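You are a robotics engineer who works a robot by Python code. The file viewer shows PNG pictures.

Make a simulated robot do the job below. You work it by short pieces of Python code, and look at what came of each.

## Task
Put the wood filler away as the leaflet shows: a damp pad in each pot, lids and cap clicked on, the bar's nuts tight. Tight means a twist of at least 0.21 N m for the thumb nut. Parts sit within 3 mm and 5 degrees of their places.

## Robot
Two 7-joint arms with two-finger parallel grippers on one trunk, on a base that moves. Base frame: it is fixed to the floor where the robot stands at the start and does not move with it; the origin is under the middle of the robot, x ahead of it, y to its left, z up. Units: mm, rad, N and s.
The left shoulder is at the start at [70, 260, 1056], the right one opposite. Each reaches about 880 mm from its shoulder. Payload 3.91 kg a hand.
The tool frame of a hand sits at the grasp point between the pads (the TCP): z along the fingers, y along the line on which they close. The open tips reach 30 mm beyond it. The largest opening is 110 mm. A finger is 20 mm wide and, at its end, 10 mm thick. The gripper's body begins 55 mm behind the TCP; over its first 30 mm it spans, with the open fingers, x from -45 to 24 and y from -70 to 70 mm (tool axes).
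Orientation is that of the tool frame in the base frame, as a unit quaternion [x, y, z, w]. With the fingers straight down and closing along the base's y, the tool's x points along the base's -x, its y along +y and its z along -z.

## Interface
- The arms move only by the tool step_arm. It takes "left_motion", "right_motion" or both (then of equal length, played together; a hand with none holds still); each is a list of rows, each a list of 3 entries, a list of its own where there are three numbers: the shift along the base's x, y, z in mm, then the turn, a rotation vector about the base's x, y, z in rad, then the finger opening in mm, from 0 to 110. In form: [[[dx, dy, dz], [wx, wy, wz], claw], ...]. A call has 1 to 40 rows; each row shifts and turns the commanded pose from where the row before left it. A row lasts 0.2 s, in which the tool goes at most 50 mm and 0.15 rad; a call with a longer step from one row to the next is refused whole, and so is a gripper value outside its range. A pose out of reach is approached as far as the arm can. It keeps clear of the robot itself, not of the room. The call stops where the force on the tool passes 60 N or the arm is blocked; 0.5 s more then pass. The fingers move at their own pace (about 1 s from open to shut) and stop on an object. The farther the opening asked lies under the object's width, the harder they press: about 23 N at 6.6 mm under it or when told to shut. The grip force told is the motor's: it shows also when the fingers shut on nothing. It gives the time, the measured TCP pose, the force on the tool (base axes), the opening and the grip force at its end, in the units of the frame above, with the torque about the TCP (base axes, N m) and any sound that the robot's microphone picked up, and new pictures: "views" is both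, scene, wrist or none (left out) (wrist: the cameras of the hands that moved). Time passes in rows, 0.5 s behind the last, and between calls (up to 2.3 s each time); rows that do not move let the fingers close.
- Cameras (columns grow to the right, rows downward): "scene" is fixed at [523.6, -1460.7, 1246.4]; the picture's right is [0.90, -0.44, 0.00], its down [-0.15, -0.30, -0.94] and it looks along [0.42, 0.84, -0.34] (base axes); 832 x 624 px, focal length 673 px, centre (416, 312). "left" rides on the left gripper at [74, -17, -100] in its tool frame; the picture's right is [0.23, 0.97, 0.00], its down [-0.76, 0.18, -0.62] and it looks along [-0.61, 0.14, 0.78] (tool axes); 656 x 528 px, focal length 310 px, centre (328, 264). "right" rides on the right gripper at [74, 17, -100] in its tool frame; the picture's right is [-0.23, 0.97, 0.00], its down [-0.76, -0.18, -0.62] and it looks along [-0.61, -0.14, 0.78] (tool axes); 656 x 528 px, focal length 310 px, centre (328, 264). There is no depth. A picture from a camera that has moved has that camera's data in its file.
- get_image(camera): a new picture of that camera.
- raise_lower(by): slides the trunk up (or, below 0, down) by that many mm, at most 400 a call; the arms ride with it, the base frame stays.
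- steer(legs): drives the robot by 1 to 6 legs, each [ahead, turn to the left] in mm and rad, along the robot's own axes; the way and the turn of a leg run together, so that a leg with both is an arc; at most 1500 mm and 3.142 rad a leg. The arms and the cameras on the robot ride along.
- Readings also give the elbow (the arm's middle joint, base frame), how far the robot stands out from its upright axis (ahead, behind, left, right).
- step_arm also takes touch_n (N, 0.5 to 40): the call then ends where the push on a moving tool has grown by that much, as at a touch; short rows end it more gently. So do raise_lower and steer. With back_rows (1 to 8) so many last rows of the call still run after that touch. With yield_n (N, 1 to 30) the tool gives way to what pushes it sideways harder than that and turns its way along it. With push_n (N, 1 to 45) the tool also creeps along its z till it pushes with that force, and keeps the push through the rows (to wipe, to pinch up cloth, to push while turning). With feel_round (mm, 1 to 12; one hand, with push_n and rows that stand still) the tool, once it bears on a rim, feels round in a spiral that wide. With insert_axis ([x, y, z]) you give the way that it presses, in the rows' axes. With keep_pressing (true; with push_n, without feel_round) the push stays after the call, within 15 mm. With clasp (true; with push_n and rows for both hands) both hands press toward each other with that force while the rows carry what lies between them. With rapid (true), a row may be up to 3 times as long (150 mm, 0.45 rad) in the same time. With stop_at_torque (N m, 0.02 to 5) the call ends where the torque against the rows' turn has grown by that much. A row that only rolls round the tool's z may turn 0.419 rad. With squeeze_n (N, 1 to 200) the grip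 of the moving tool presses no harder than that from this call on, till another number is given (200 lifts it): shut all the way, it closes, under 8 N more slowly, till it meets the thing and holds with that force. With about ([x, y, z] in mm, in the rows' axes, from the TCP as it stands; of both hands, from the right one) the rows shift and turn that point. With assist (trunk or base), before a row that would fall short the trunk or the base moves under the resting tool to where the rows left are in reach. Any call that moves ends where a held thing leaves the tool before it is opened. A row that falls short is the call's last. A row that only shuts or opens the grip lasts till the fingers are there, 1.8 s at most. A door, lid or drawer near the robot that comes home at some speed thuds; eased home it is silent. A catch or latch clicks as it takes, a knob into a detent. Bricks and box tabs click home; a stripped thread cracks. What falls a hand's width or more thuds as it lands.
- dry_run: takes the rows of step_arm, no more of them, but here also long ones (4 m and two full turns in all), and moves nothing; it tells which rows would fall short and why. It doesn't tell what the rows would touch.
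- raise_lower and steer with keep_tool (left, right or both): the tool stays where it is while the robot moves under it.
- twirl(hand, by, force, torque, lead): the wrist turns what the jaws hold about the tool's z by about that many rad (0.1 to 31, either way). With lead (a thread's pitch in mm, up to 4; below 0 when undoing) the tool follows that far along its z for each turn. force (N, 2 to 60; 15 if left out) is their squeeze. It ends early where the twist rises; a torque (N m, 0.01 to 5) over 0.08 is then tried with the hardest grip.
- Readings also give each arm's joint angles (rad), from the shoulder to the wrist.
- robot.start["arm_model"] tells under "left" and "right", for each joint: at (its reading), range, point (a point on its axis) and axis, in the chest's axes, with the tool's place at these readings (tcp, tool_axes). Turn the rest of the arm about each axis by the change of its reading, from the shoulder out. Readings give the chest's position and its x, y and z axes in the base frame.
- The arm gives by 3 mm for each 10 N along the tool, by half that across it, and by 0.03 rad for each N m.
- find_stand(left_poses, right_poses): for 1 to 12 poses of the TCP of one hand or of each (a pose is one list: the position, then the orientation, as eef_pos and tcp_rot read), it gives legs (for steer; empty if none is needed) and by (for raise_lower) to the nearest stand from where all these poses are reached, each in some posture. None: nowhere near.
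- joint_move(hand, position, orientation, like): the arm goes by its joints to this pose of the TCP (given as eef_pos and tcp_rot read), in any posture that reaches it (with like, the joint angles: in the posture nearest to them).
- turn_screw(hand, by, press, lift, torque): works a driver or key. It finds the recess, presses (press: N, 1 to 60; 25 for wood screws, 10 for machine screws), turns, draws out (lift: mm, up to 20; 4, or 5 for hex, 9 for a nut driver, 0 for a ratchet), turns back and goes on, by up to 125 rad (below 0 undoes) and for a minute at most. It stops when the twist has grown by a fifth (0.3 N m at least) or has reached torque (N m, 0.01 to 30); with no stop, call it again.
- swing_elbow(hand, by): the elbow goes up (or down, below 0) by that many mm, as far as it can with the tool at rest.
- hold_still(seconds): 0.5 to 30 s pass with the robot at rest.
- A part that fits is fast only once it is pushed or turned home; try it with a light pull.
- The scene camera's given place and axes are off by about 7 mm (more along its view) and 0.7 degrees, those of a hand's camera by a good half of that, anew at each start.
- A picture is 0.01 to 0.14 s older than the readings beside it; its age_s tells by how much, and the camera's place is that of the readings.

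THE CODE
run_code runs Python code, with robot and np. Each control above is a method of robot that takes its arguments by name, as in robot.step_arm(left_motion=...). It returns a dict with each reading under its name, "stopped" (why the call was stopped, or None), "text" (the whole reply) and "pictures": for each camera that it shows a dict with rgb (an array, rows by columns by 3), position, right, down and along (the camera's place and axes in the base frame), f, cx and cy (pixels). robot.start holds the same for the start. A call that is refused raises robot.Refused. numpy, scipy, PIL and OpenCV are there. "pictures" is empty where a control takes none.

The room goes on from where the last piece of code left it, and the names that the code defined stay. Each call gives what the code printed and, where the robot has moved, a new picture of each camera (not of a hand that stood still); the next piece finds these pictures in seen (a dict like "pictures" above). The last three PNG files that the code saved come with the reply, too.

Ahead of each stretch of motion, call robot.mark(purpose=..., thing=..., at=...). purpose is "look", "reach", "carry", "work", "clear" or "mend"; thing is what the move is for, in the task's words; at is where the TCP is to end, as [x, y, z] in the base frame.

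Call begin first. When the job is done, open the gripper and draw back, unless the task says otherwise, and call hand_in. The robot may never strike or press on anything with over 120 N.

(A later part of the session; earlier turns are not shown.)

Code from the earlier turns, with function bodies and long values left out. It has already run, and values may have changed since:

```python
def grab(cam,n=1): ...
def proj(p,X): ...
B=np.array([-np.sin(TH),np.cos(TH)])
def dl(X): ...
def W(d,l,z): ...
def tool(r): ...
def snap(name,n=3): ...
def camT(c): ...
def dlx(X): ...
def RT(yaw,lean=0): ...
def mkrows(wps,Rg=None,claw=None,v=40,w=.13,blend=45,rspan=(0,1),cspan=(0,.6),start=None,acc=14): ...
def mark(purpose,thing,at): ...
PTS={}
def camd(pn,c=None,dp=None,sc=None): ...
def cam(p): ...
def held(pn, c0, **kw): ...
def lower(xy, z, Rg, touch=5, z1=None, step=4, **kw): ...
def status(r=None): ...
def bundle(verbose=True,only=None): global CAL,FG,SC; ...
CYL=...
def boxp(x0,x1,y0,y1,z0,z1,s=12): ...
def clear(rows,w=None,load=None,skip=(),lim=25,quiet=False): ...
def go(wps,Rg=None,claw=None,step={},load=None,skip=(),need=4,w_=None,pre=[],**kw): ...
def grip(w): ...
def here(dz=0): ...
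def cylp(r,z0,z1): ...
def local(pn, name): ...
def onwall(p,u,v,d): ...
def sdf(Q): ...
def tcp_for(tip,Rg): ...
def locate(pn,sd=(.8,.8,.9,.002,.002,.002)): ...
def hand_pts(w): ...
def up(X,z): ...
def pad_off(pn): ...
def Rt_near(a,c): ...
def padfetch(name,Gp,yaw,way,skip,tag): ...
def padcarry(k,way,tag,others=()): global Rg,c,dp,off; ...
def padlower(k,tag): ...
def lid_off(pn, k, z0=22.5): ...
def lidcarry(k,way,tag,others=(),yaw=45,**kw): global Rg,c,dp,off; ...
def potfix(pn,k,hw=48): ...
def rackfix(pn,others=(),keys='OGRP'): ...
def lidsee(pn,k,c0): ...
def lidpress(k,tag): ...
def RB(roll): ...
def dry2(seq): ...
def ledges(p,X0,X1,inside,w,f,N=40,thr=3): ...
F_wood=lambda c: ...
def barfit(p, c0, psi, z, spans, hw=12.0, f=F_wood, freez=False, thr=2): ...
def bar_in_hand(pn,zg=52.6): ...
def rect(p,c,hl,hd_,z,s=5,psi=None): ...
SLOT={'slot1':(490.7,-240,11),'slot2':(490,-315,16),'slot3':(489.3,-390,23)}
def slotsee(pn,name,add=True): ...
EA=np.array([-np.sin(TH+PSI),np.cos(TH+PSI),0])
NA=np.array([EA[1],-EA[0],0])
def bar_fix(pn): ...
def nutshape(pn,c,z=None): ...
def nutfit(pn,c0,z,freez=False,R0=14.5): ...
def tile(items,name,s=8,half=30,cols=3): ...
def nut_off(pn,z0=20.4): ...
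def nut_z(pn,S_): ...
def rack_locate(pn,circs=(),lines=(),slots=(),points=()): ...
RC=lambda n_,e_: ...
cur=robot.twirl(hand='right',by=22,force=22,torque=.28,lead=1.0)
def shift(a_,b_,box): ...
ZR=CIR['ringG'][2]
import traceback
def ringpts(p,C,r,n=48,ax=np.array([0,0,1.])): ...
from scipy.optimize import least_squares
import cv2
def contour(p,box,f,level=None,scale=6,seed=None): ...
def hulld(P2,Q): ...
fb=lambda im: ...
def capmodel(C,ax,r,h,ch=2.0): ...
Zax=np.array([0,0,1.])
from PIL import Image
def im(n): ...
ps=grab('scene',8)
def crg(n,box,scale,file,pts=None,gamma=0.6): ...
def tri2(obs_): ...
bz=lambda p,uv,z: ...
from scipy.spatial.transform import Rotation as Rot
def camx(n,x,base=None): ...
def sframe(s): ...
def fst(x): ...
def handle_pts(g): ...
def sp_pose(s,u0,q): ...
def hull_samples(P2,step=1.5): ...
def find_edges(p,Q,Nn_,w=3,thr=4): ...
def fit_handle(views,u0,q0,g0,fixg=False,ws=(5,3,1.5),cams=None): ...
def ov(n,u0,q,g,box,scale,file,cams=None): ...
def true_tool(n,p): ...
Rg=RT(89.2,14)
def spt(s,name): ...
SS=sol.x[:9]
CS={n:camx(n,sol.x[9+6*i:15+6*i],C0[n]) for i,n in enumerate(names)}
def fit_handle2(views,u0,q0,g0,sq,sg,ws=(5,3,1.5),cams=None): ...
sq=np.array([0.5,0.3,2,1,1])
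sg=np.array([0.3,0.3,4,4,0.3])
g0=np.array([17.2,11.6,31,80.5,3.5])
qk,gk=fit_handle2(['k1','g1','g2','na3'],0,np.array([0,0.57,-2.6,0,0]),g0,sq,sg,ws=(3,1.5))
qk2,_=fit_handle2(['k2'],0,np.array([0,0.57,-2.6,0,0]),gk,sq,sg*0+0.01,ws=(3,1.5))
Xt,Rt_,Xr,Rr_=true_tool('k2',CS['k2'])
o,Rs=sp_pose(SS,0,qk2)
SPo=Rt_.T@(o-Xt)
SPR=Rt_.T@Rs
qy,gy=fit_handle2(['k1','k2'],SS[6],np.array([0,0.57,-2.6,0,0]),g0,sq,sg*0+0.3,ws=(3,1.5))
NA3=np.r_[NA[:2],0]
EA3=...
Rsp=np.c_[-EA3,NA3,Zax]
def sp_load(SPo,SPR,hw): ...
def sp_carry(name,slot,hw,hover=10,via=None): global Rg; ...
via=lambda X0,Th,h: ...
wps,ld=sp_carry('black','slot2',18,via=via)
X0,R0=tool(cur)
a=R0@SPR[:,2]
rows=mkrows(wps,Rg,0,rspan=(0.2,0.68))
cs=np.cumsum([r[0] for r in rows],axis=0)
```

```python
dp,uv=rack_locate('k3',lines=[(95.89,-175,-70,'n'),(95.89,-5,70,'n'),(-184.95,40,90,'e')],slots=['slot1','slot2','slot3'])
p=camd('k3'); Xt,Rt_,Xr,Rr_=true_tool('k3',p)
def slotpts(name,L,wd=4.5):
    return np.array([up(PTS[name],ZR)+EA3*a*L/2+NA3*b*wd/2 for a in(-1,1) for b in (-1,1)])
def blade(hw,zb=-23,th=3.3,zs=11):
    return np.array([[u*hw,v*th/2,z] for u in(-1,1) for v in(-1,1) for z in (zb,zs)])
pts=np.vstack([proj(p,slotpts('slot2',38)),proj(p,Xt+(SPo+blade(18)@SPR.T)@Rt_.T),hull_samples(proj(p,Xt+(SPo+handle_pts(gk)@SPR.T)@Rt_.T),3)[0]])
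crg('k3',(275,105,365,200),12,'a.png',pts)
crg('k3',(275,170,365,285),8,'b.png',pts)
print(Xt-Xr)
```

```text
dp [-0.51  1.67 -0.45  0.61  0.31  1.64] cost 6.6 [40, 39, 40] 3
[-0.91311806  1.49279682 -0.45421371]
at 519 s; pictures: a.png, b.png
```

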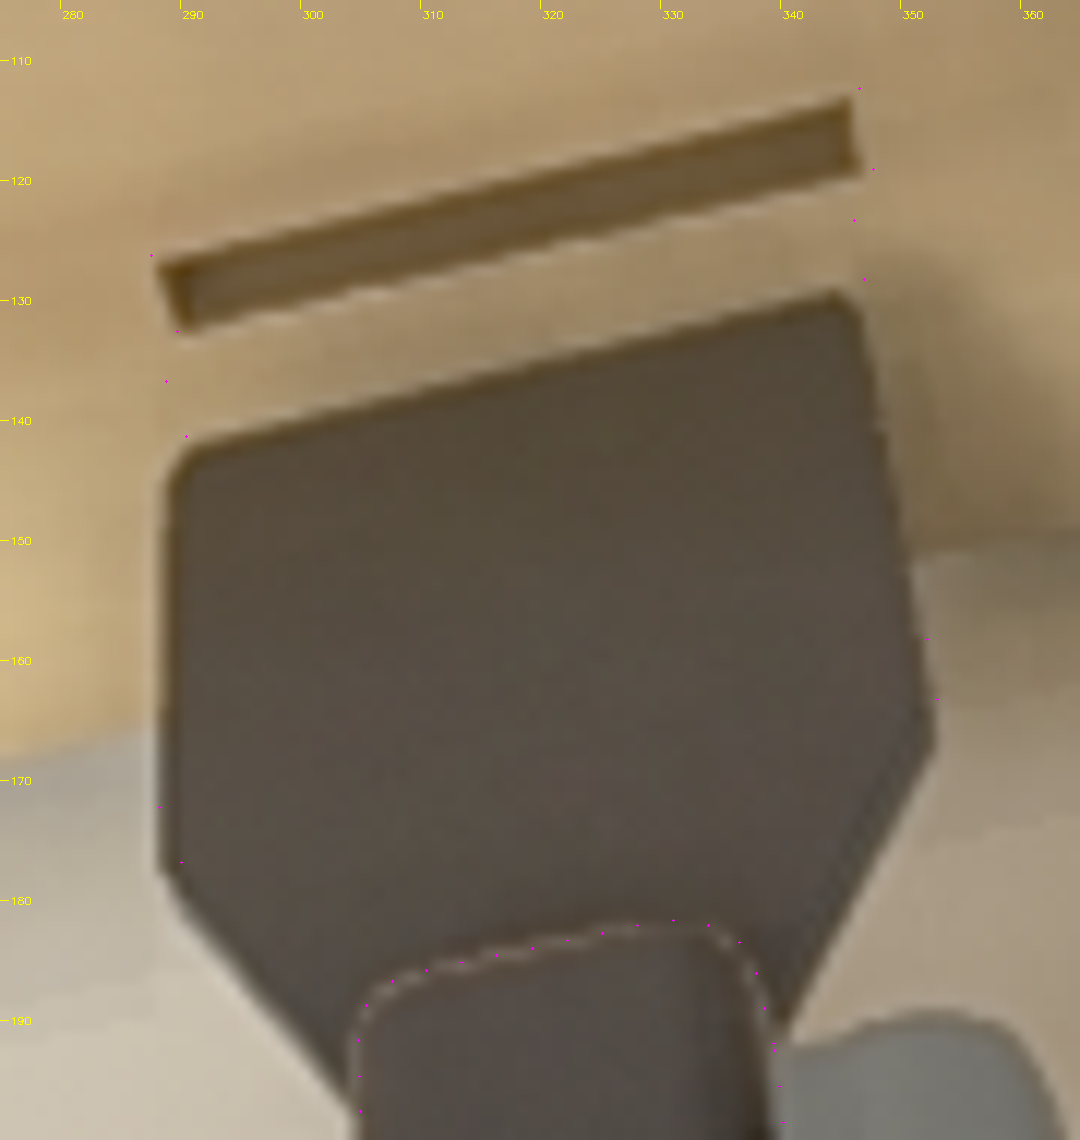

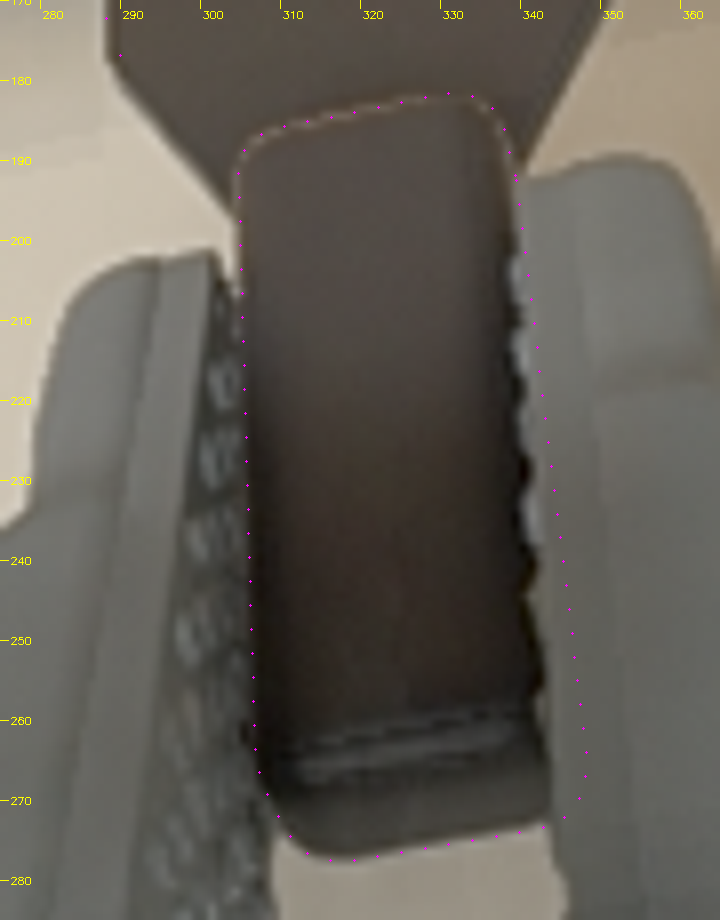

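```python
def seg_edges(p,P0,P1,w=3,n=24,thr=4):
    a,b=proj(p,P0),proj(p,P1); t_=np.linspace(0,1,n)[:,None]; Q=a+(b-a)*t_
    d_=(b-a)/np.linalg.norm(b-a); Nn_=np.tile([-d_[1],d_[0]],(n,1))
    return find_edges(p,Q,Nn_,w=w,thr=thr)
def on_plane(p,uv,o,nrm):
    r=np.array(p['along'])+np.outer((uv[:,0]-p['cx'])/p['f'],p['right'])+np.outer((uv[:,1]-p['cy'])/p['f'],p['down'])
    s=((o-p['position'])@nrm)/(r@nrm); return p['position']+r*s[:,None]
def slot_meas(p,name,L):
    C=up(PTS[name],ZR).copy(); e,n_=EA3.copy(),NA3.copy()
    for w in (2,1.2):
        out={}
        for b in (-1,1):
            E_=on_plane(p,seg_edges(p,C+e*(-L/2+3)+n_*b*2.2,C+e*(L/2-3)+n_*b*2.2,w=w),C,Zax)-C
            out[b]=np.polyfit(E_@e,E_@n_,1)
        ends=[np.median((on_plane(p,seg_edges(p,C+e*a*L/2-n_*0.8,C+e*a*L/2+n_*0.8,w=w+0.5,n=5),C,Zax)-C)@e) for a in (-1,1)]
        C=C+n_*(out[1][1]+out[-1][1])/2+e*np.mean(ends)
    yaw=-np.degrees((out[1][0]+out[-1][0])/2)
    print('slot',dl(C),'width %.2f length %.2f yaw %.2f'%(out[1][1]-out[-1][1],ends[1]-ends[0],yaw))
    return C,yaw
def blade_meas(p,Xt,Rt_,hw,zb=-16,th=3.0):
    o=Xt+Rt_@SPo; Rb=Rt_@SPR
    f_=lambda u,v,z:o+Rb@np.array([u,v,z])
    for w in (4,1.5):
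        E_=(on_plane(p,seg_edges(p,f_(-hw+3,-th/2,zb),f_(hw-3,-th/2,zb),w=w),f_(0,-th/2,0),Rb[:,1])-o)@Rb
        k=np.polyfit(E_[:,0],E_[:,2],1); zb=k[1]
    sides=[]
    for a in (-1,1):
        S_=(on_plane(p,seg_edges(p,f_(a*hw,-th/2,zb+4),f_(a*hw,-th/2,8),w=2.5),f_(0,-th/2,0),Rb[:,1])-o)@Rb
        sides.append(np.polyfit(S_[:,2]-zb,S_[:,0],1))
    print('blade zb %.2f slope %.4f'%(zb,k[0]),'sides',np.round(sides,3).tolist())
    return zb,k[0],sides
Cs,ys=slot_meas(p,'slot2',37.6)
zb,kk,sides=blade_meas(p,Xt,Rt_,18)
Bb=Xt+Rt_@(SPo+SPR@np.array([(sides[0][1]+sides[1][1])/2,0,zb]))
Rb=Rt_@SPR
print('blade bottom',dl(Bb),'off (along,across)',(Cs-Bb)@EA3,(Cs-Bb)@NA3,'rot err deg',np.degrees(Rot.from_matrix(Rsp@Rb.T).as_rotvec())@np.c_[NA3,EA3,Zax])
```

```text
slot [ 489.3 -313.1  830.4] width 4.15 length 37.30 yaw -0.13
blade zb -17.44 slope 0.0113 sides [[-0.009, -17.572], [0.002, 18.16]]
blade bottom [ 489.5 -313.4  846. ] off (along,across) 0.29672965187662026 -0.19270515484952747 rot err deg [ 0.11892088 -0.0122078  -0.08471414]
at 519 s; pictures: none, as the robot has not moved
```

```python
T=Xr+(Cs-Bb); print(dl(T))
mark('carry','black spreader',up(T,T[2]-17))
lower(T,T[2]-25,Rr_,touch=3,z1=T[2]+6,step=3)
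print('depth',T[2]-tool(cur)[0][2])
snap('k4')
```

```text
[ 485.3 -314.2  920. ]
t 522.0 tcp [ 485.1 -313.5  899.3] yaw 0.4 zax [ 0.285 -0.002 -0.959] F [0.0, 0.5, 1.3]  M [0.02, 0.02, 0.03] w 17.0 ff 22.9 q [-0.101, 1.806, -0.421, 1.033, -0.99, 0.283, 2.283] elb [ 181.2 -373.5 1205.2] cz 1131.9 STOP stopped in row 14 (right hand): the force on the tool changed by as much as was asked; the commanded pose now lies on the row's line, as far along as the tool g 
depth 20.72716806112294
at 522 s; pictures: scene, right
```

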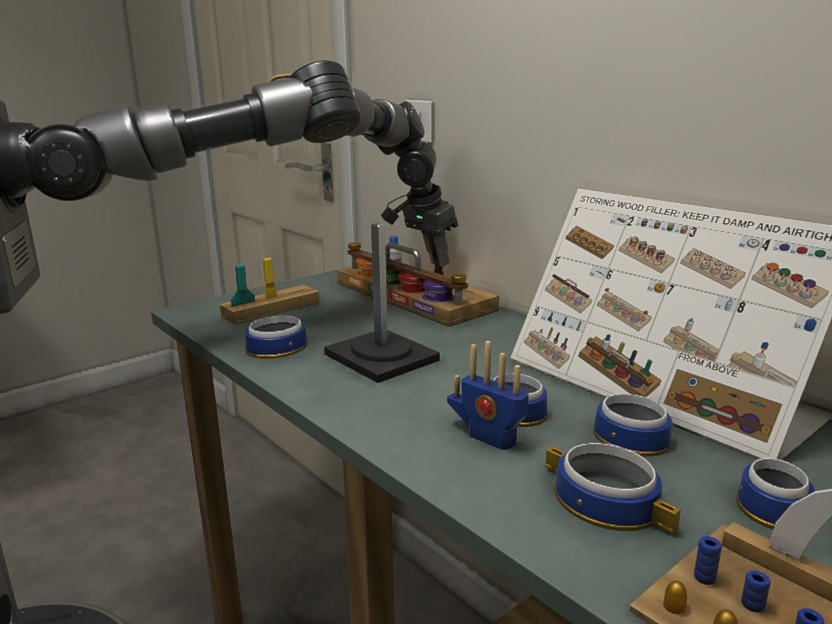

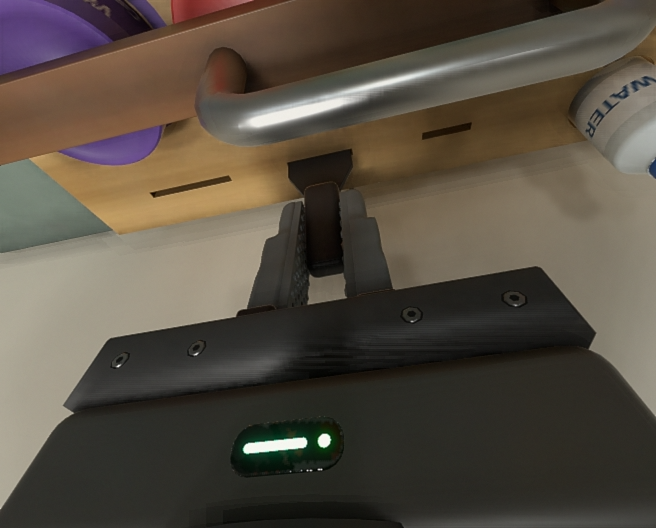

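```python
mark('clear','black spreader',here(0))
grip(32)
snap('k5')
CYL['black']=(489.3,-313,10,908)
ps2=grab('scene',8)
def shift_img(a,b,box):
    x0,y0,x1,y1=box
    f=lambda im:np.float32(im[y0:y1,x0:x1].mean(-1))
    wm=np.eye(2,3,dtype=np.float32)
    cc,wm=cv2.findTransformECC(f(a),f(b),wm,cv2.MOTION_TRANSLATION,(3,100,1e-6),None,3)
    return round(cc,3),wm[:,2].round(2)
print(shift_img(ps['avg'],ps2['avg'],(215,252,282,326)), shift_img(ps['avg'],ps2['avg'],(440,335,550,450)))
crg('k5',(265,130,385,290),6,'a.png')
```

```text
t 522.9 tcp [ 483.6 -313.7  899.5] yaw 0.4 zax [ 0.285 -0.002 -0.959] F [0.0, -0.6, 0.6] [-0.12, -0.16, 0.69] M [-0.01, 0.02, -0.02] w 32.5 ff 0.0 q [-0.094, 1.806, -0.424, 1.04, -0.991, 0.278, 2.285] elb [ 181.2 -373.5 1205.2] cz 1131.9  
(0.849, array([-0.04,  0.25], dtype=float32)) (1.0, array([0.  , 0.01], dtype=float32))
at 523 s; pictures: scene, right, a.png
```

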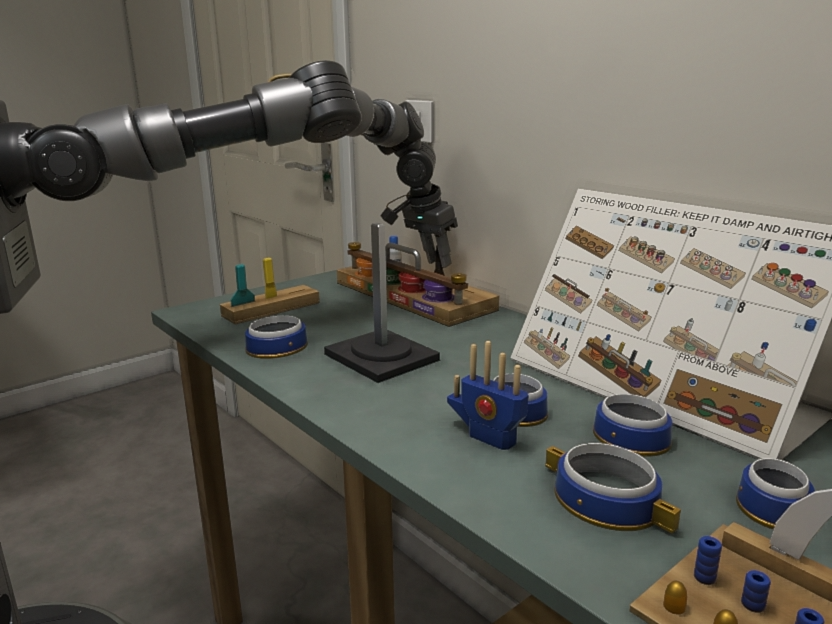

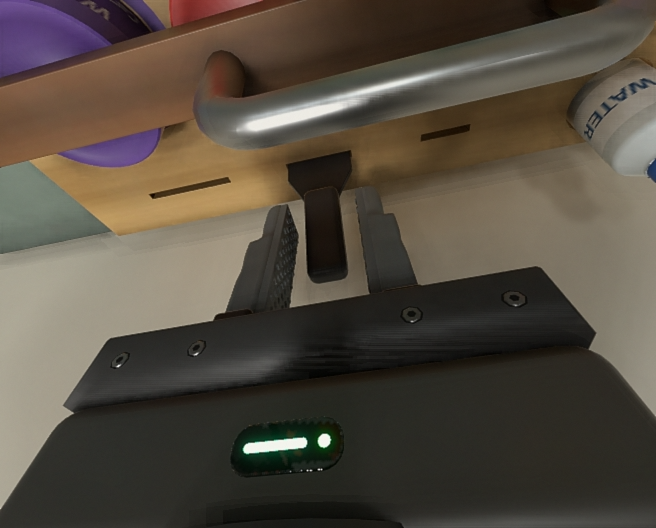

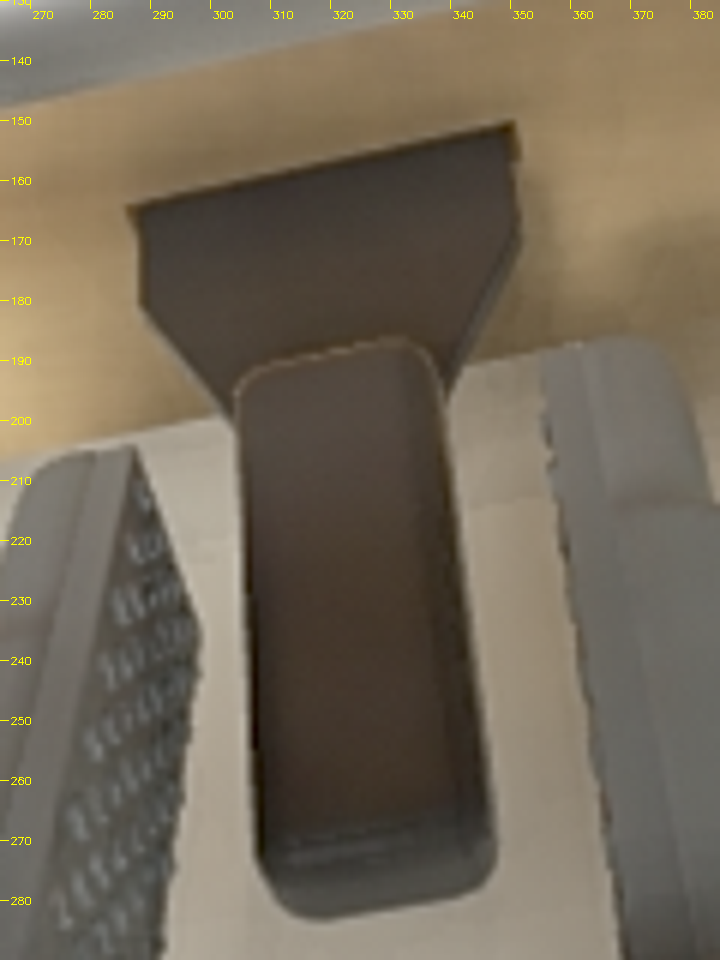

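```python
Wd=Image.new('RGB',(1440,570))
for i,q in enumerate([ps,ps2]):
    Wd.paste(Image.fromarray((255*(np.clip(q['avg'],0,255)/255)**0.7).astype(np.uint8)).crop((210,240,330,335)).resize((720,570),Image.BICUBIC),(720*i,0))
Wd.save('cmp.png')
```

```text
at 523 s; pictures: cmp.png
```

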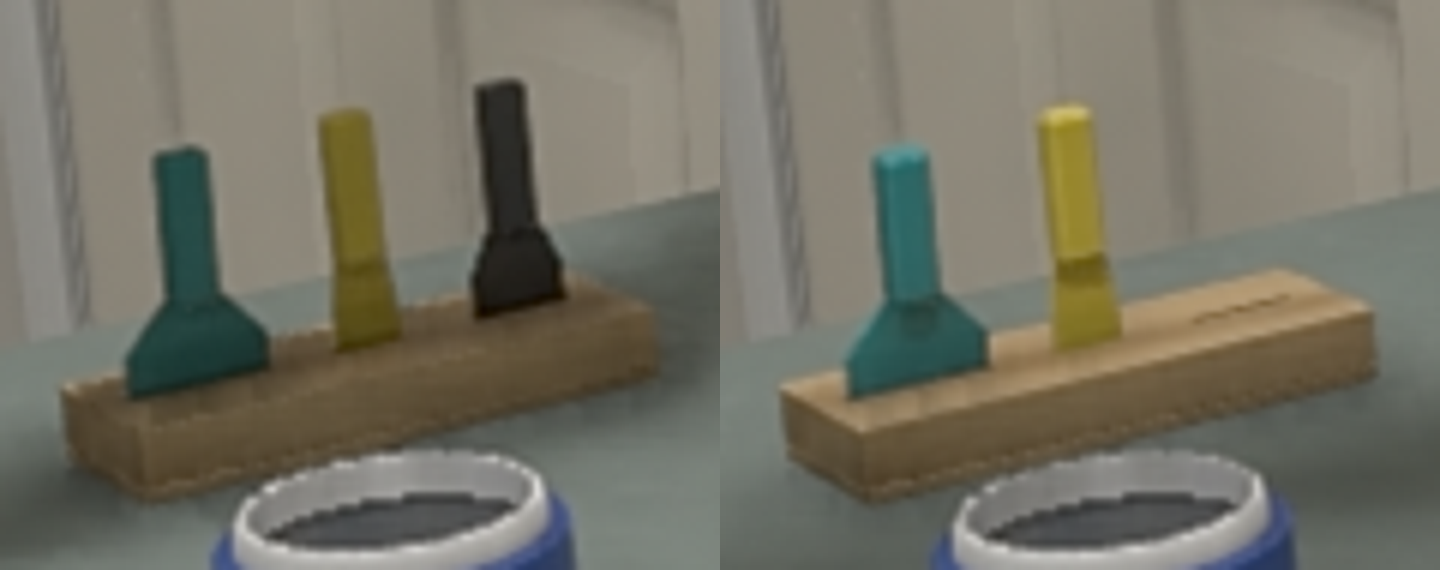

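```python
o,Rs=sp_pose(SS,SS[6],qy)
Gy=o+Rs@np.array([0,0,58.])
Rg=RT(88.8,14)
Ty=Gy-Rg@np.array([0,0,14.])-np.array([-0.3,-0.1,0.1])
print(dl(Ty))
CYL['teal']=(121,-152,10,904); CYL['yellow']=(183,-147,10,904)
mark('reach','yellow spreader',Ty)
wps=[here(78),W(400,-275,985),up(Ty,985),Ty]
go(wps,Rg,claw=32,skip=['yellow','black'],rspan=(0.2,0.72))
snap('y1')
```

```text
[ 183.3 -150.2  894.4]
clear {('fing', 'teal'): 22, ('body', 'wall'): 25} q end [ 0.42  1.94 -0.74  2.24 -0.89  0.07  1.65] elb [ 144.8 -427.  1248.3]
t 528.3 tcp [ 183.1 -150.8  893.8] yaw 88.6 zax [ 0.008  0.243 -0.97 ] F [0.5, 0.7, 0.2]  M [-0.02, -0.01, 0.01] w 32.5 ff 0.0 q [0.417, 1.943, -0.74, 2.25, -0.888, 0.063, 1.656] elb [ 147.3 -427.  1249.8] cz 1131.7
at 528 s; pictures: scene, right
```

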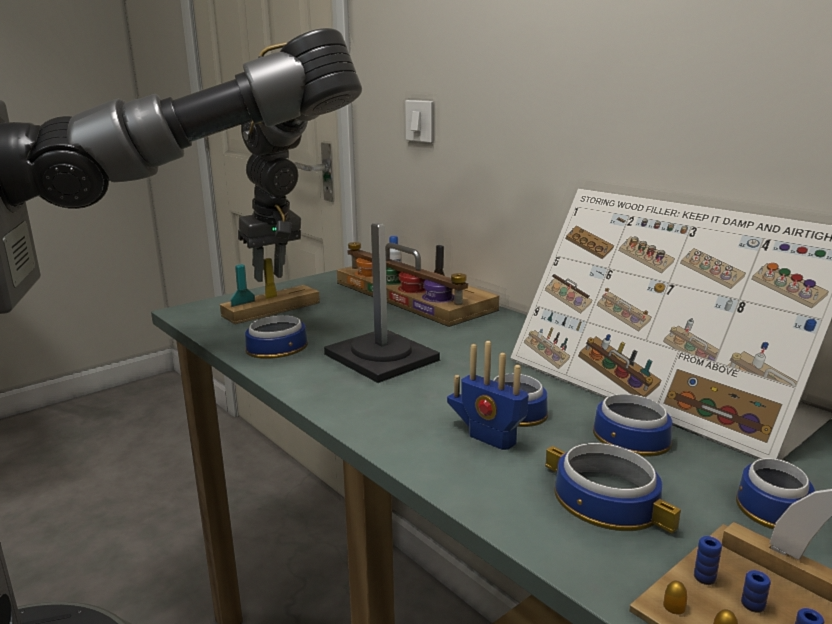

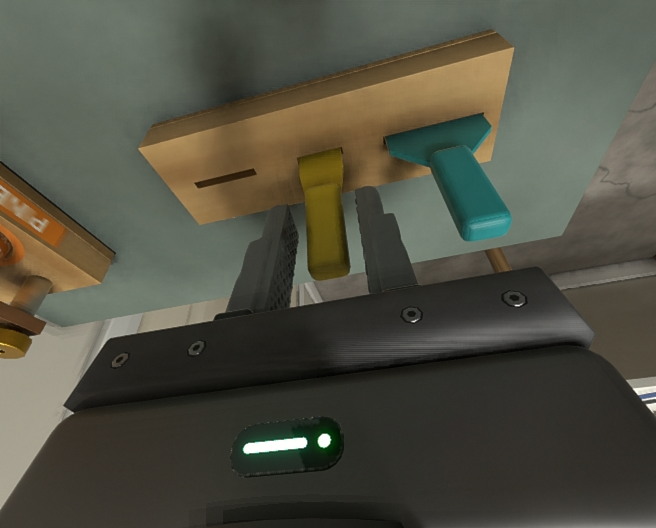

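```python
def stand_locate(n,segs,ws=(5,2.5,1.5)):
    base=camd(n); o,Rs=sframe(SS); x=np.zeros(6)
    S3=[(o+Rs@np.array(a,float),o+Rs@np.array(b,float)) for a,b in segs]
    for i,w in enumerate(ws):
        p=camx(n,x,base)
        use=[(a,b) for (a,b),sg_ in zip(S3,segs) if i>0 or abs(sg_[0][1])>3]
        Es=[seg_edges(p,a,b,w=(w if abs(((a-o)@Rs)[1])>3 else min(w,1.8)),n=20,thr=3) for a,b in use]
        def f(x):
            p=camx(n,x,base); r=[]
            for (a,b),E_ in zip(use,Es):
                ua,ub=proj(p,a),proj(p,b); d_=(ub-ua)/np.linalg.norm(ub-ua)
                e=((E_-ua)@np.array([-d_[1],d_[0]]))/0.4
                r.append(np.sign(e)*np.sqrt(np.log1p(e**2))*0.5)
            return np.concatenate(r+[x[:3]/1.5,x[3:]/0.004])
        s=least_squares(f,x); x=s.x
    CS[n]=camx(n,x,base); print('stand',x.round(4),round(s.cost,1),[len(e) for e in Es])
    return np.vstack(Es)
ke=[((-16,-2.15,0),(16,-2.15,0)),((-16,2.15,0),(16,2.15,0))]
segs=[((30,-30,0),(-60,-30,0)),((-60,-30,0),(-150,-30,0)),((35,-26,0),(35,26,0)),((-155,-26,0),(-155,-3.5,0)),((30,30,0),(-10,30,0)),((-85,30,0),(-110,30,0))]+ke
E_=stand_locate('y1',segs)
q1,_=fit_handle2(['y1'],SS[6],np.array([0,0.7,-2.5,0,0]),g0,sq,sg*0+0.05,ws=(3,1.5))
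Xt,Rt_,Xr,Rr_=true_tool('y1',CS['y1'])
o,Rs=sp_pose(SS,SS[6],q1)
print('grip pt in tool',Rt_.T@(o+Rs@[0,0,58.]-Xt),(Rt_.T@Rs).round(3))
p=CS['y1']
crg('y1',(120,20,530,300),3,'a.png',np.vstack([E_,hull_samples(proj(p,o+handle_pts(g0)@Rs.T),3)[0]]))
```

```text
stand [ 0.3446  0.5544 -0.7686 -0.001   0.0012 -0.0024] 3.1 [20, 20, 20, 20, 20, 20, 20, 20]
q [ 0.12  0.74 -1.99 -0.03  0.34] g [17.22 11.6  31.   80.5   3.49] {'y1': 163} cost 3.6
grip pt in tool [-0.14716538  0.53604377 12.37222022] [[-0.01  -0.961 -0.276]
 [-1.     0.011 -0.001]
 [ 0.003  0.276 -0.961]]
at 528 s; pictures: a.png
```

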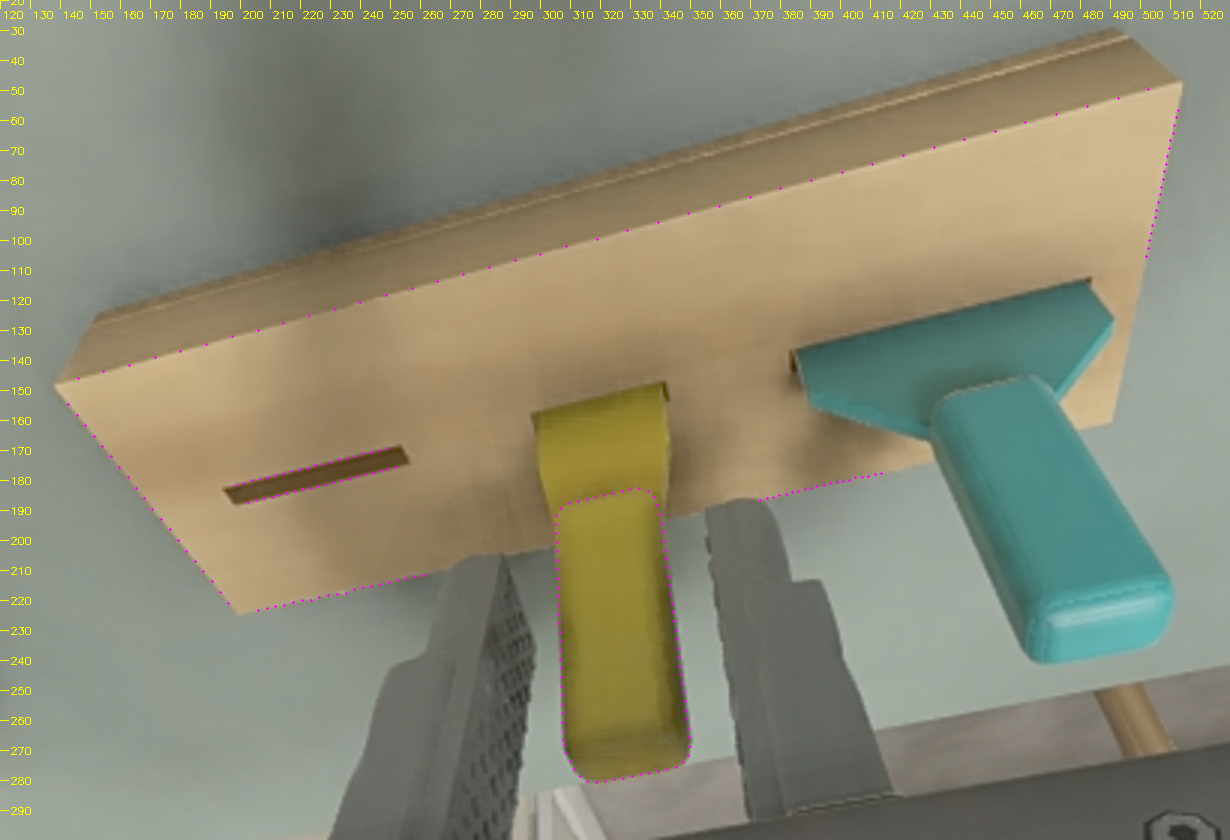

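```python
mark('reach','yellow spreader',here(0))
grip(0)
snap('y2')
def inhand(n,u0,q0):
    global SPo,SPR
    q2,_=fit_handle2([n],u0,q0,g0,sq,sg*0+0.05,ws=(3,1.5))
    Xt,Rt_,Xr,Rr_=true_tool(n,CS[n])
    o,Rs=sp_pose(SS,u0,q2)
    SPo=Rt_.T@(o-Xt); SPR=Rt_.T@Rs
    print(SPo.round(2),SPR.round(3),'lean',np.degrees(np.arctan2(-SPR[0,2],-SPR[2,2])).round(2))
    return hull_samples(proj(CS[n],o+handle_pts(g0)@Rs.T),3)[0]
E_=stand_locate('y2',segs)
Q=inhand('y2',SS[6],np.array([0,0.7,-2.3,0,0]))
crg('y2',(280,135,370,290),6,'a.png',Q)
def sp_carry(name,slot,hw,hover=12,via=None):
    global Rg
    Rg=Rsp@SPR.T
    tipb=SPo+SPR@np.array([0,0,-17.4])
    Th=up(PTS[slot],ZR+hover)-Rg@tipb-np.array([-0.7,1.4,0])
    X0,R0=tool(cur); a=R0@SPR[:,2]
    h=-(Rg@tipb)[2]
    print('hover',dl(Th),'h',h)
    CYL.pop(name,None)
    wps=[X0+a*70]+via(X0,Th,h)+[up(Th,Th[2]+45),Th]
    mark('carry',name+' spreader',up(Th,Th[2]-hover-20.7))
    P_=np.array([[u,0,z] for u in np.linspace(-hw,hw,5) for z in (-17.5,-5,10)])
    return wps,SPo+P_@SPR.T
via=lambda X0,Th,h:[W(235,-162,905+h),W(385,-215,932+h),W(462,-238,932+h)]
wps,ld=sp_carry('yellow','slot1',12,via=via)
rows=mkrows(wps,Rg,0,rspan=(0.2,0.68))
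print(len(rows)); clear(rows,load=ld,skip=['stand'])
```

```text
t 529.1 tcp [ 182.2 -149.6  894.4] yaw 88.6 zax [ 0.008  0.243 -0.97 ] F [0.7, -0.2, 0.0] [-0.15, -0.12, 0.2] M [0.04, -0.01, -0.02] w 17.3 ff 22.9 q [0.417, 1.943, -0.738, 2.25, -0.89, 0.065, 1.656] elb [ 144.5 -425.7 1248.4] cz 1131.7  
stand [ 1.4243 -0.4334 -0.6838 -0.0009  0.0001 -0.0032] 3.2 [20, 20, 20, 20, 20, 20, 20, 20]
q [ 0.49  0.72 -2.33  0.15 -0.02] g [17.2 11.6 31.  80.5  3.5] {'y2': 107} cost 4.92
[16.02  0.33 68.79] [[-0.004 -0.96  -0.281]
 [-1.     0.005 -0.005]
 [ 0.006  0.281 -0.96 ]] lean 16.33
hover [ 486.3 -244.2  930.3] h 87.91880714710769
27
clear {('body', 'wall'): 21, ('body', 'switch'): 16, ('load', 'rack'): 14, ('load', 'handle'): 19, ('wrist', 'switch'): 20} q end [-0.46  1.94 -0.16  1.07 -0.95  0.37  2.49] elb [ 188.1 -323.1 1237. ]
at 529 s; pictures: scene, right, a.png
```

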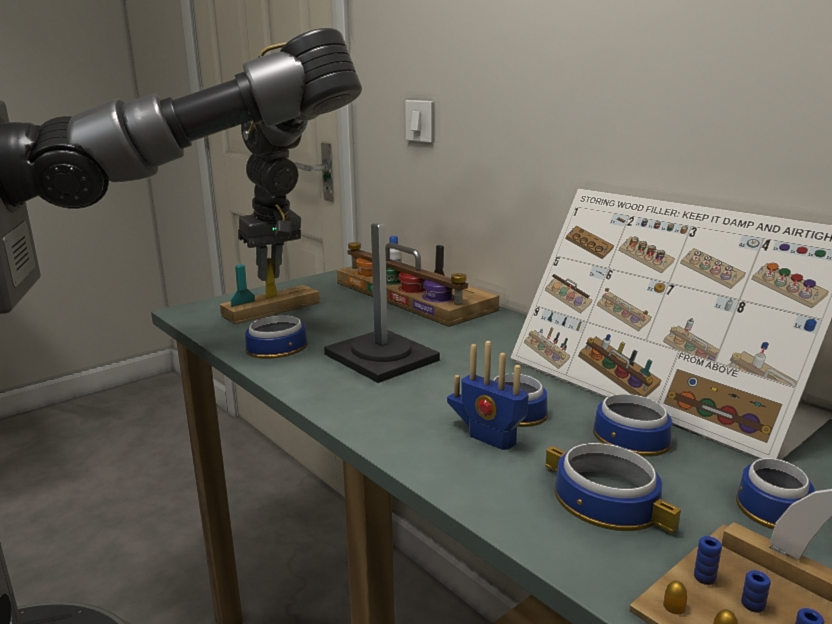

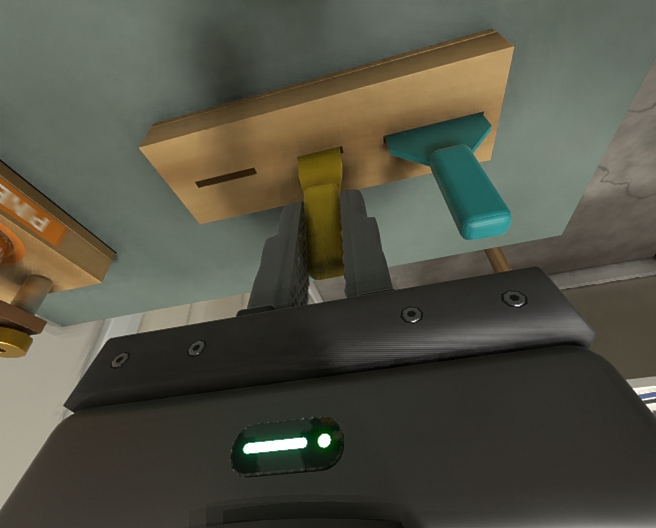

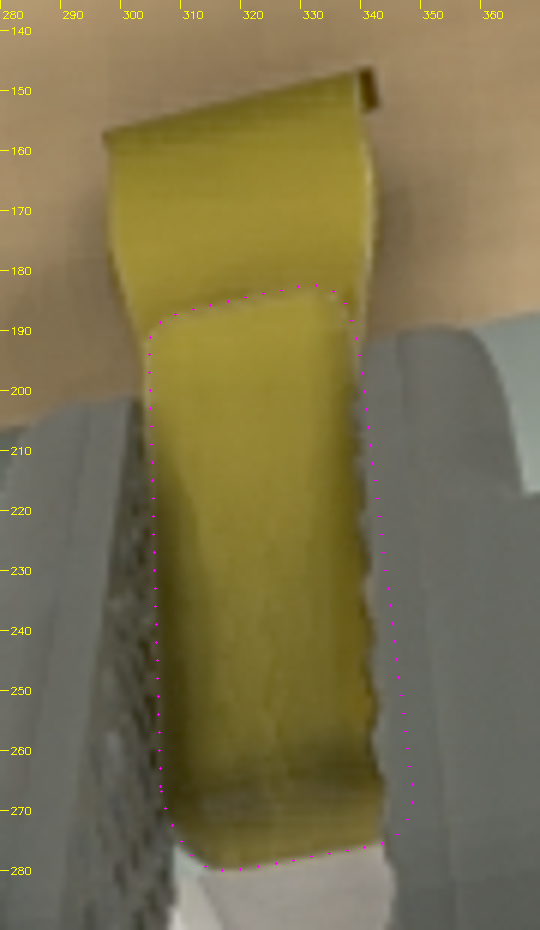

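```python
go(wps,Rg,claw=0,load=ld,skip=['stand'],rspan=(0.2,0.68))
snap('y3')
def sp_align(n,slot,L,hw,lines,slots):
    global dp
    dp,uv=rack_locate(n,lines=lines,slots=slots)
    p=camd(n); Xt,Rt_,Xr,Rr_=true_tool(n,p)
    Cs,ys=slot_meas(p,slot,L)
    zb,kk,sides=blade_meas(p,Xt,Rt_,hw,zb=-17.4)
    Bb=Xt+Rt_@(SPo+SPR@np.array([(sides[0][1]+sides[1][1])/2,0,zb])); Rb=Rt_@SPR
    print('blade bottom',dl(Bb),'off (along,across) %.2f %.2f'%((Cs-Bb)@EA3,(Cs-Bb)@NA3),'rot err deg',(np.degrees(Rot.from_matrix(Rsp@Rb.T).as_rotvec())@np.c_[NA3,EA3,Zax]).round(2))
    pts=np.vstack([proj(p,slotpts(slot,L,4.2)),proj(p,Xt+(SPo+blade(hw,zb,3.0)@SPR.T)@Rt_.T),hull_samples(proj(p,Xt+(SPo+handle_pts(g0)@SPR.T)@Rt_.T),3)[0]])
    crg(n,(262,105,378,290),6,'a.png',pts)
    return Xr+(Cs-Bb),Rr_
try:
    T,Rr_=sp_align('y3','slot1',25.5,12,[(95.89,-110,-60,'n'),(95.89,-10,10,'n'),(95.89,65,85,'n')],['slot1','slot3'])
    print(dl(T))
except Exception: traceback.print_exc()
```

```text
clear {('body', 'wall'): 21, ('body', 'switch'): 16, ('load', 'rack'): 14, ('load', 'handle'): 19, ('wrist', 'switch'): 20} q end [-0.46  1.94 -0.16  1.07 -0.95  0.37  2.49] elb [ 188.1 -323.1 1237. ]
t 534.9 tcp [ 489.5 -243.5  928.9] yaw -0.8 zax [ 0.281 -0.006 -0.96 ] F [-0.1, 0.4, -0.5]  M [0.0, 0.04, -0.01] w 17.3 ff 22.9 q [-0.454, 1.934, -0.152, 1.063, -0.951, 0.367, 2.478] elb [ 192.4 -324.8 1237.7] cz 1132.3  
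dp [-1.58  0.2  -0.28 -0.93  0.18  2.82] cost 5.8 [33, 40, 40] 1
slot [ 490.  -243.4  830.4] width 4.13 length 25.59 yaw 0.01
blade zb -18.47 slope -0.0161 sides [[-0.004, -11.692], [-0.014, 12.519]]
blade bottom [ 491.9 -243.6  839.6] off (along,across) 0.20 -1.90 rot err deg [-0.11 -0.03 -0.28]
[ 487.6 -243.2  919.7]
at 535 s; pictures: scene, right, a.png
```

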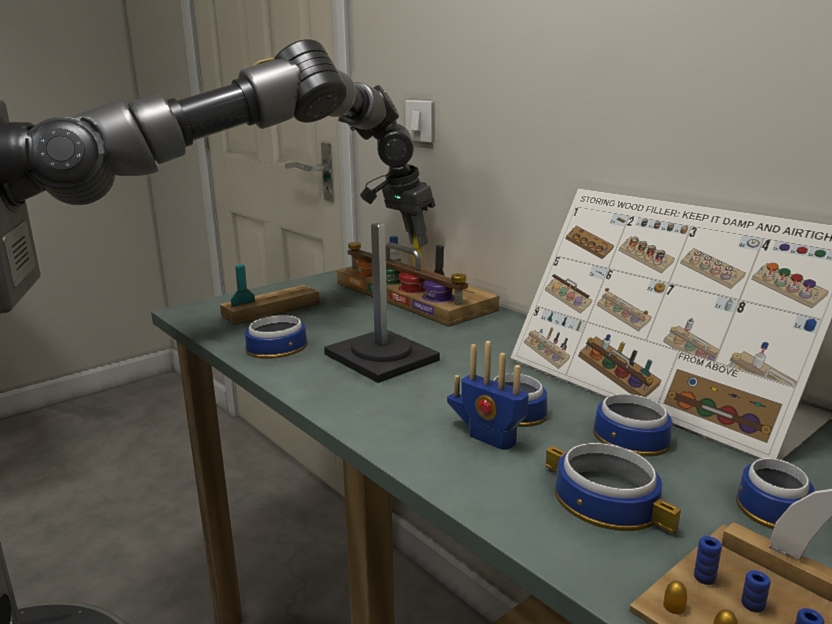

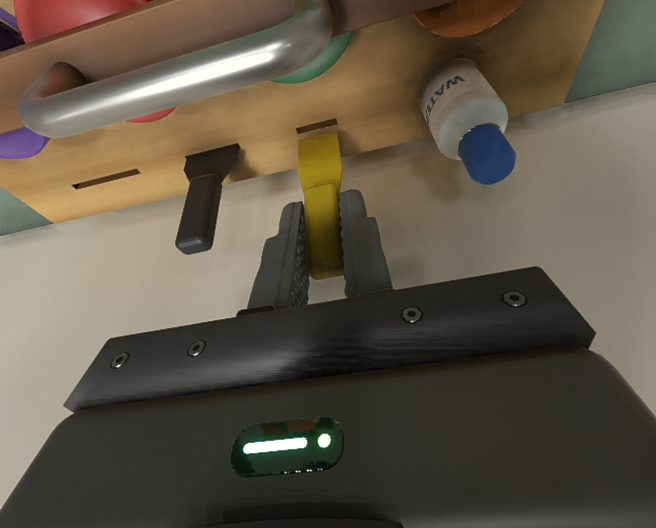

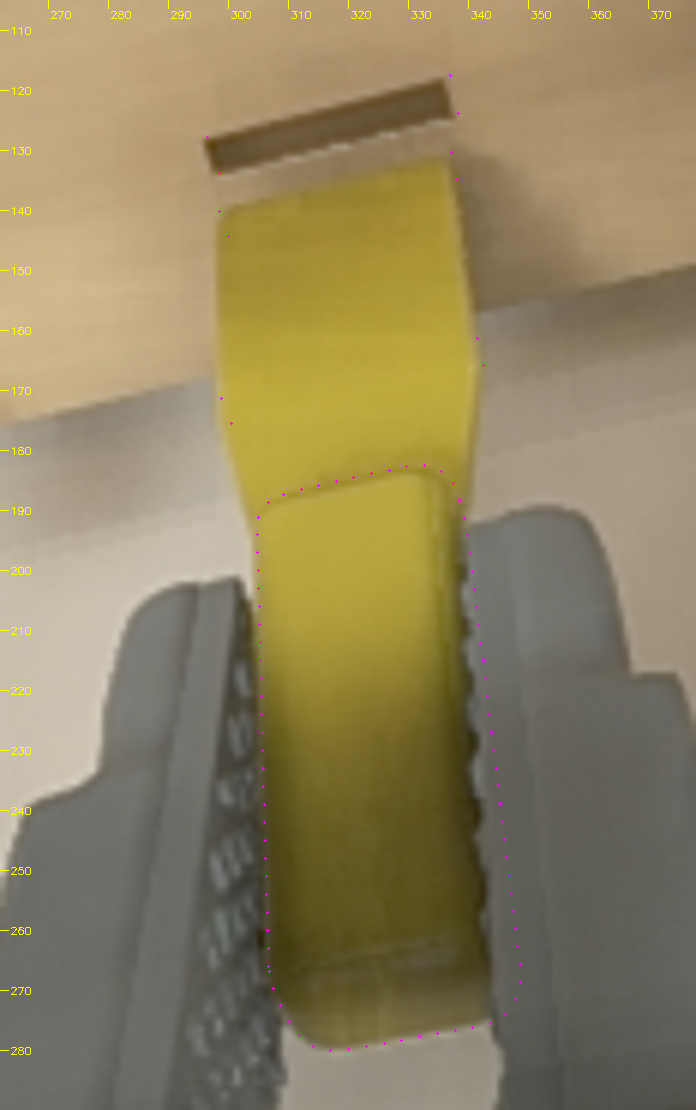

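```python
T,Rr_=sp_align('y3','slot1',25.5,12,[(95.89,-180,-60,'n'),(95.89,-5,10,'n'),(95.89,62,85,'n'),(95.89,155,180,'n'),(184.7,30,90,'e'),(-184.95,65,92,'e')],['slot1','slot3'])
print(dl(T))
p=camd('y3'); slot_meas(p,'slot3',51.5); print(dl(PTS['slot1']),dl(PTS['slot3']))
```

```text
dp [-1.92  0.85  0.27  0.12  0.31  3.29] cost 7.6 [37, 40, 40, 40, 30, 40] 1
slot [ 490.  -242.7  830.4] width 4.14 length 25.67 yaw -0.01
blade zb -18.47 slope -0.0161 sides [[-0.004, -11.692], [-0.014, 12.519]]
blade bottom [ 491.5 -242.8  840.2] off (along,across) 0.15 -1.58 rot err deg [-0.17 -0.03 -0.31]
[ 488.  -243.3  919.1]
slot [ 488.3 -392.4  830.4] width 4.18 length 51.28 yaw 0.03
[ 489.9 -242.8  830.3] [ 488.1 -392.7  830.3]
at 535 s; pictures: a.png
```

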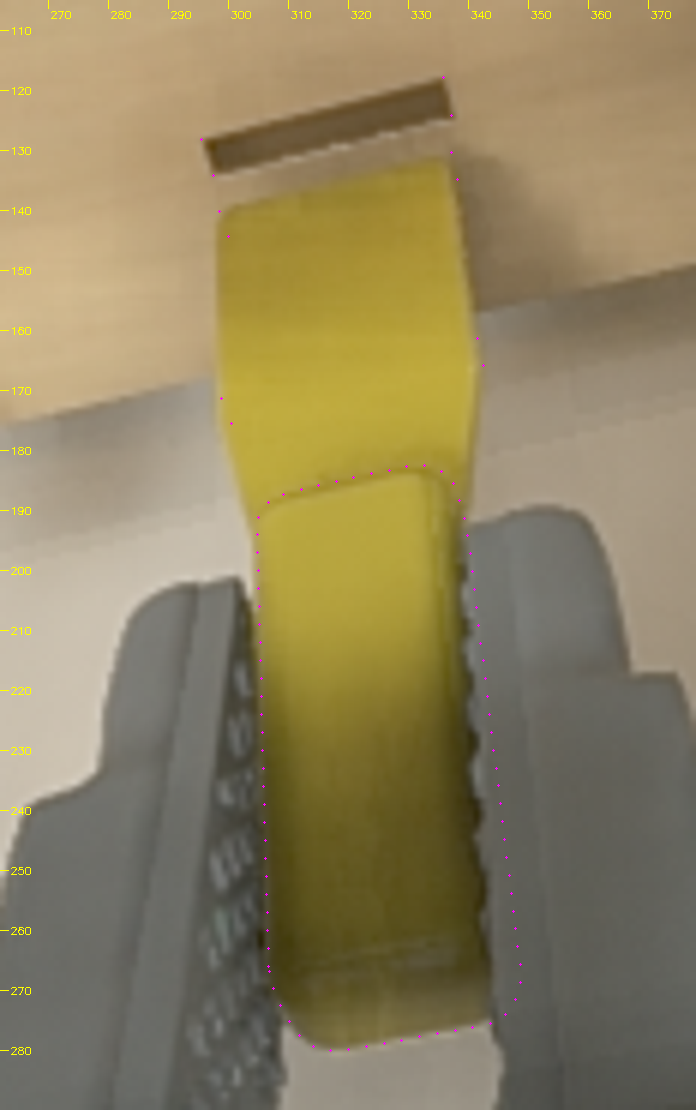

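```python
T=T+0.15*NA3
mark('carry','yellow spreader',up(T,T[2]-20.5))
lower(T,T[2]-25,Rr_,touch=3,z1=T[2]+4,step=3)
print('depth',T[2]-tool(cur)[0][2])
snap('y4')
```

```text
t 538.0 tcp [ 487.7 -242.6  898.2] yaw -0.7 zax [ 0.281 -0.006 -0.96 ] F [-0.1, -0.8, 0.4]  M [0.01, 0.0, -0.03] w 17.3 ff 22.6 q [-0.527, 1.897, -0.112, 1.07, -0.902, 0.333, 2.498] elb [ 192.2 -327.6 1215.1] cz 1132.2 STOP stopped in row 12 (right hand): the force on the tool changed by as much as was asked; the commanded pose now lies on the row's line, as far along as the tool g 
depth 20.913394051332148
at 538 s; pictures: scene, right
```

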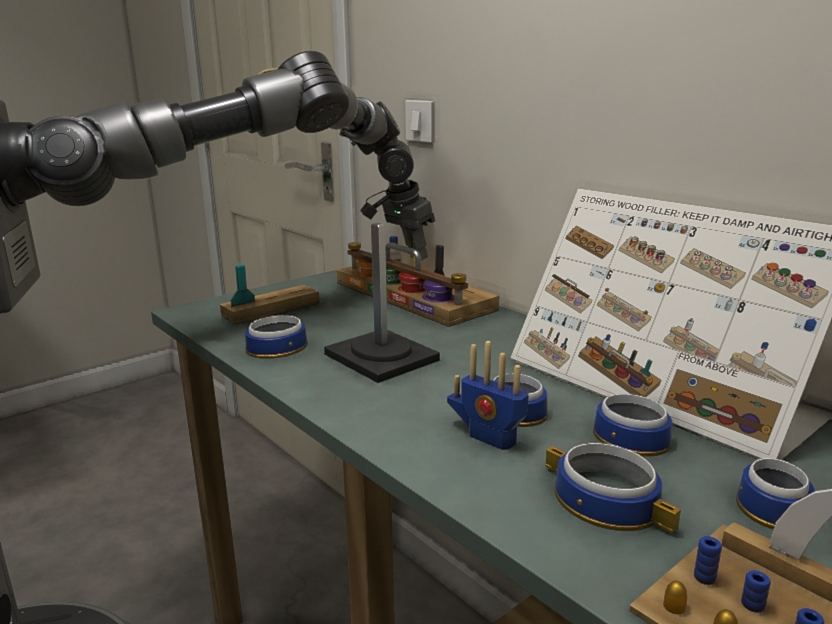

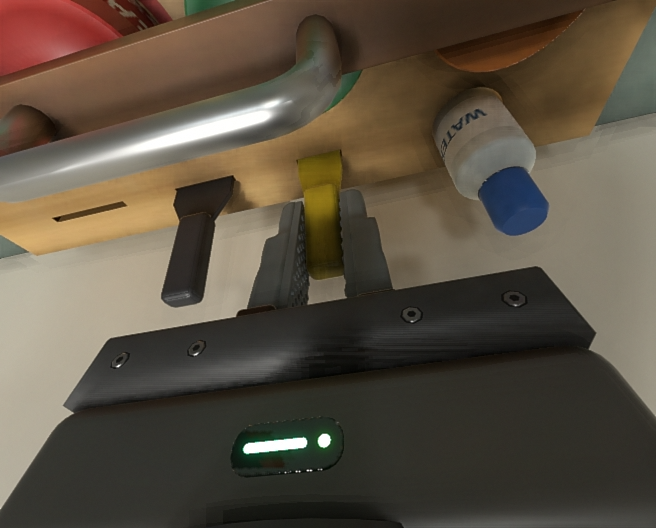

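```python
mark('clear','yellow spreader',here(0))
grip(32)
snap('y5')
CYL['yellow']=(490,-242.7,10,908)
qt,gt=fit_handle2(['k1','k2','y1'],SS[7],np.array([0,-0.65,2.5,0,0]),g0,sq,sg*0+0.2,ws=(3,1.5))
o,Rs=sp_pose(SS,SS[7],qt)
Gt=o+Rs@np.array([0,0,58.])
Rg=RT(88.9,18.5)
Tt=Gt-Rg@np.array([0,0,14.])-np.array([0.3,0,-0.3])
print(dl(Tt))
mark('reach','teal spreader',Tt)
wps=[here(78),W(400,-225,985),up(Tt,985),Tt]
go(wps,Rg,claw=32,skip=['yellow','teal'],rspan=(0.18,0.72))
snap('t1')
ye=[((SS[6]-10,-2.15,0),(SS[6]+10,-2.15,0)),((SS[6]-10,2.15,0),(SS[6]+10,2.15,0))]
segs=[((30,-30,0),(-60,-30,0)),((-60,-30,0),(-150,-30,0)),((35,-26,0),(35,26,0)),((-155,-26,0),(-155,15,0)),((30,30,0),(-65,30,0))]+ke+ye
E_=stand_locate('t1',segs)
q1,_=fit_handle2(['t1'],SS[7],qt,g0,sq,sg*0+0.05,ws=(3,1.5))
Xt,Rt_,Xr,Rr_=true_tool('t1',CS['t1'])
o,Rs=sp_pose(SS,SS[7],q1)
print('grip pt in tool',Rt_.T@(o+Rs@[0,0,58.]-Xt),(Rt_.T@Rs).round(3))
p=CS['t1']
crg('t1',(20,40,430,300),3,'a.png',np.vstack([E_,hull_samples(proj(p,o+handle_pts(g0)@Rs.T),3)[0]]))
```

```text
t 538.9 tcp [ 486.5 -244.2  897.6] yaw -0.7 zax [ 0.281 -0.006 -0.96 ] F [0.3, 0.0, 0.6] [-0.08, -0.16, 0.23] M [-0.01, 0.0, 0.01] w 32.2 ff 0.1 q [-0.518, 1.895, -0.115, 1.075, -0.906, 0.328, 2.498] elb [ 194.2 -323.4 1219.6] cz 1132.3  
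q [ 0.1  -0.75  2.63  0.19 -0.56] g [17.34 11.52 30.96 80.54  3.53] {'k1': 144, 'k2': 157, 'y1': 183} cost 9.18
[ 120.9 -156.5  894.5]
clear {('body', 'wall'): 21} q end [ 0.6   1.98 -0.93  2.47 -0.81 -0.07  1.74] elb [ 129.2 -452.8 1247.3]
t 544.3 tcp [ 120.6 -157.4  896. ] yaw 88.9 zax [ 0.008  0.316 -0.949] F [0.0, -0.3, -0.6]  M [-0.01, 0.0, -0.02] w 32.2 ff 0.1 q [0.578, 1.988, -0.922, 2.48, -0.799, -0.073, 1.745] elb [ 131.5 -450.6 1251.1] cz 1130.2  
stand [ 0.3643  0.087  -1.7833 -0.0024  0.0009 -0.0027] 3.8 [20, 20, 20, 20, 20, 20, 20, 20, 20]
q [-0.04 -0.81  2.89  0.12 -0.14] g [17.22 11.61 31.   80.51  3.49] {'t1': 163} cost 3.32
grip pt in tool [-0.77290841  0.23104269 13.99102425] [[ 0.003 -0.964 -0.266]
 [-1.    -0.002 -0.003]
 [ 0.002  0.266 -0.964]]
at 544 s; pictures: scene, right, a.png
```

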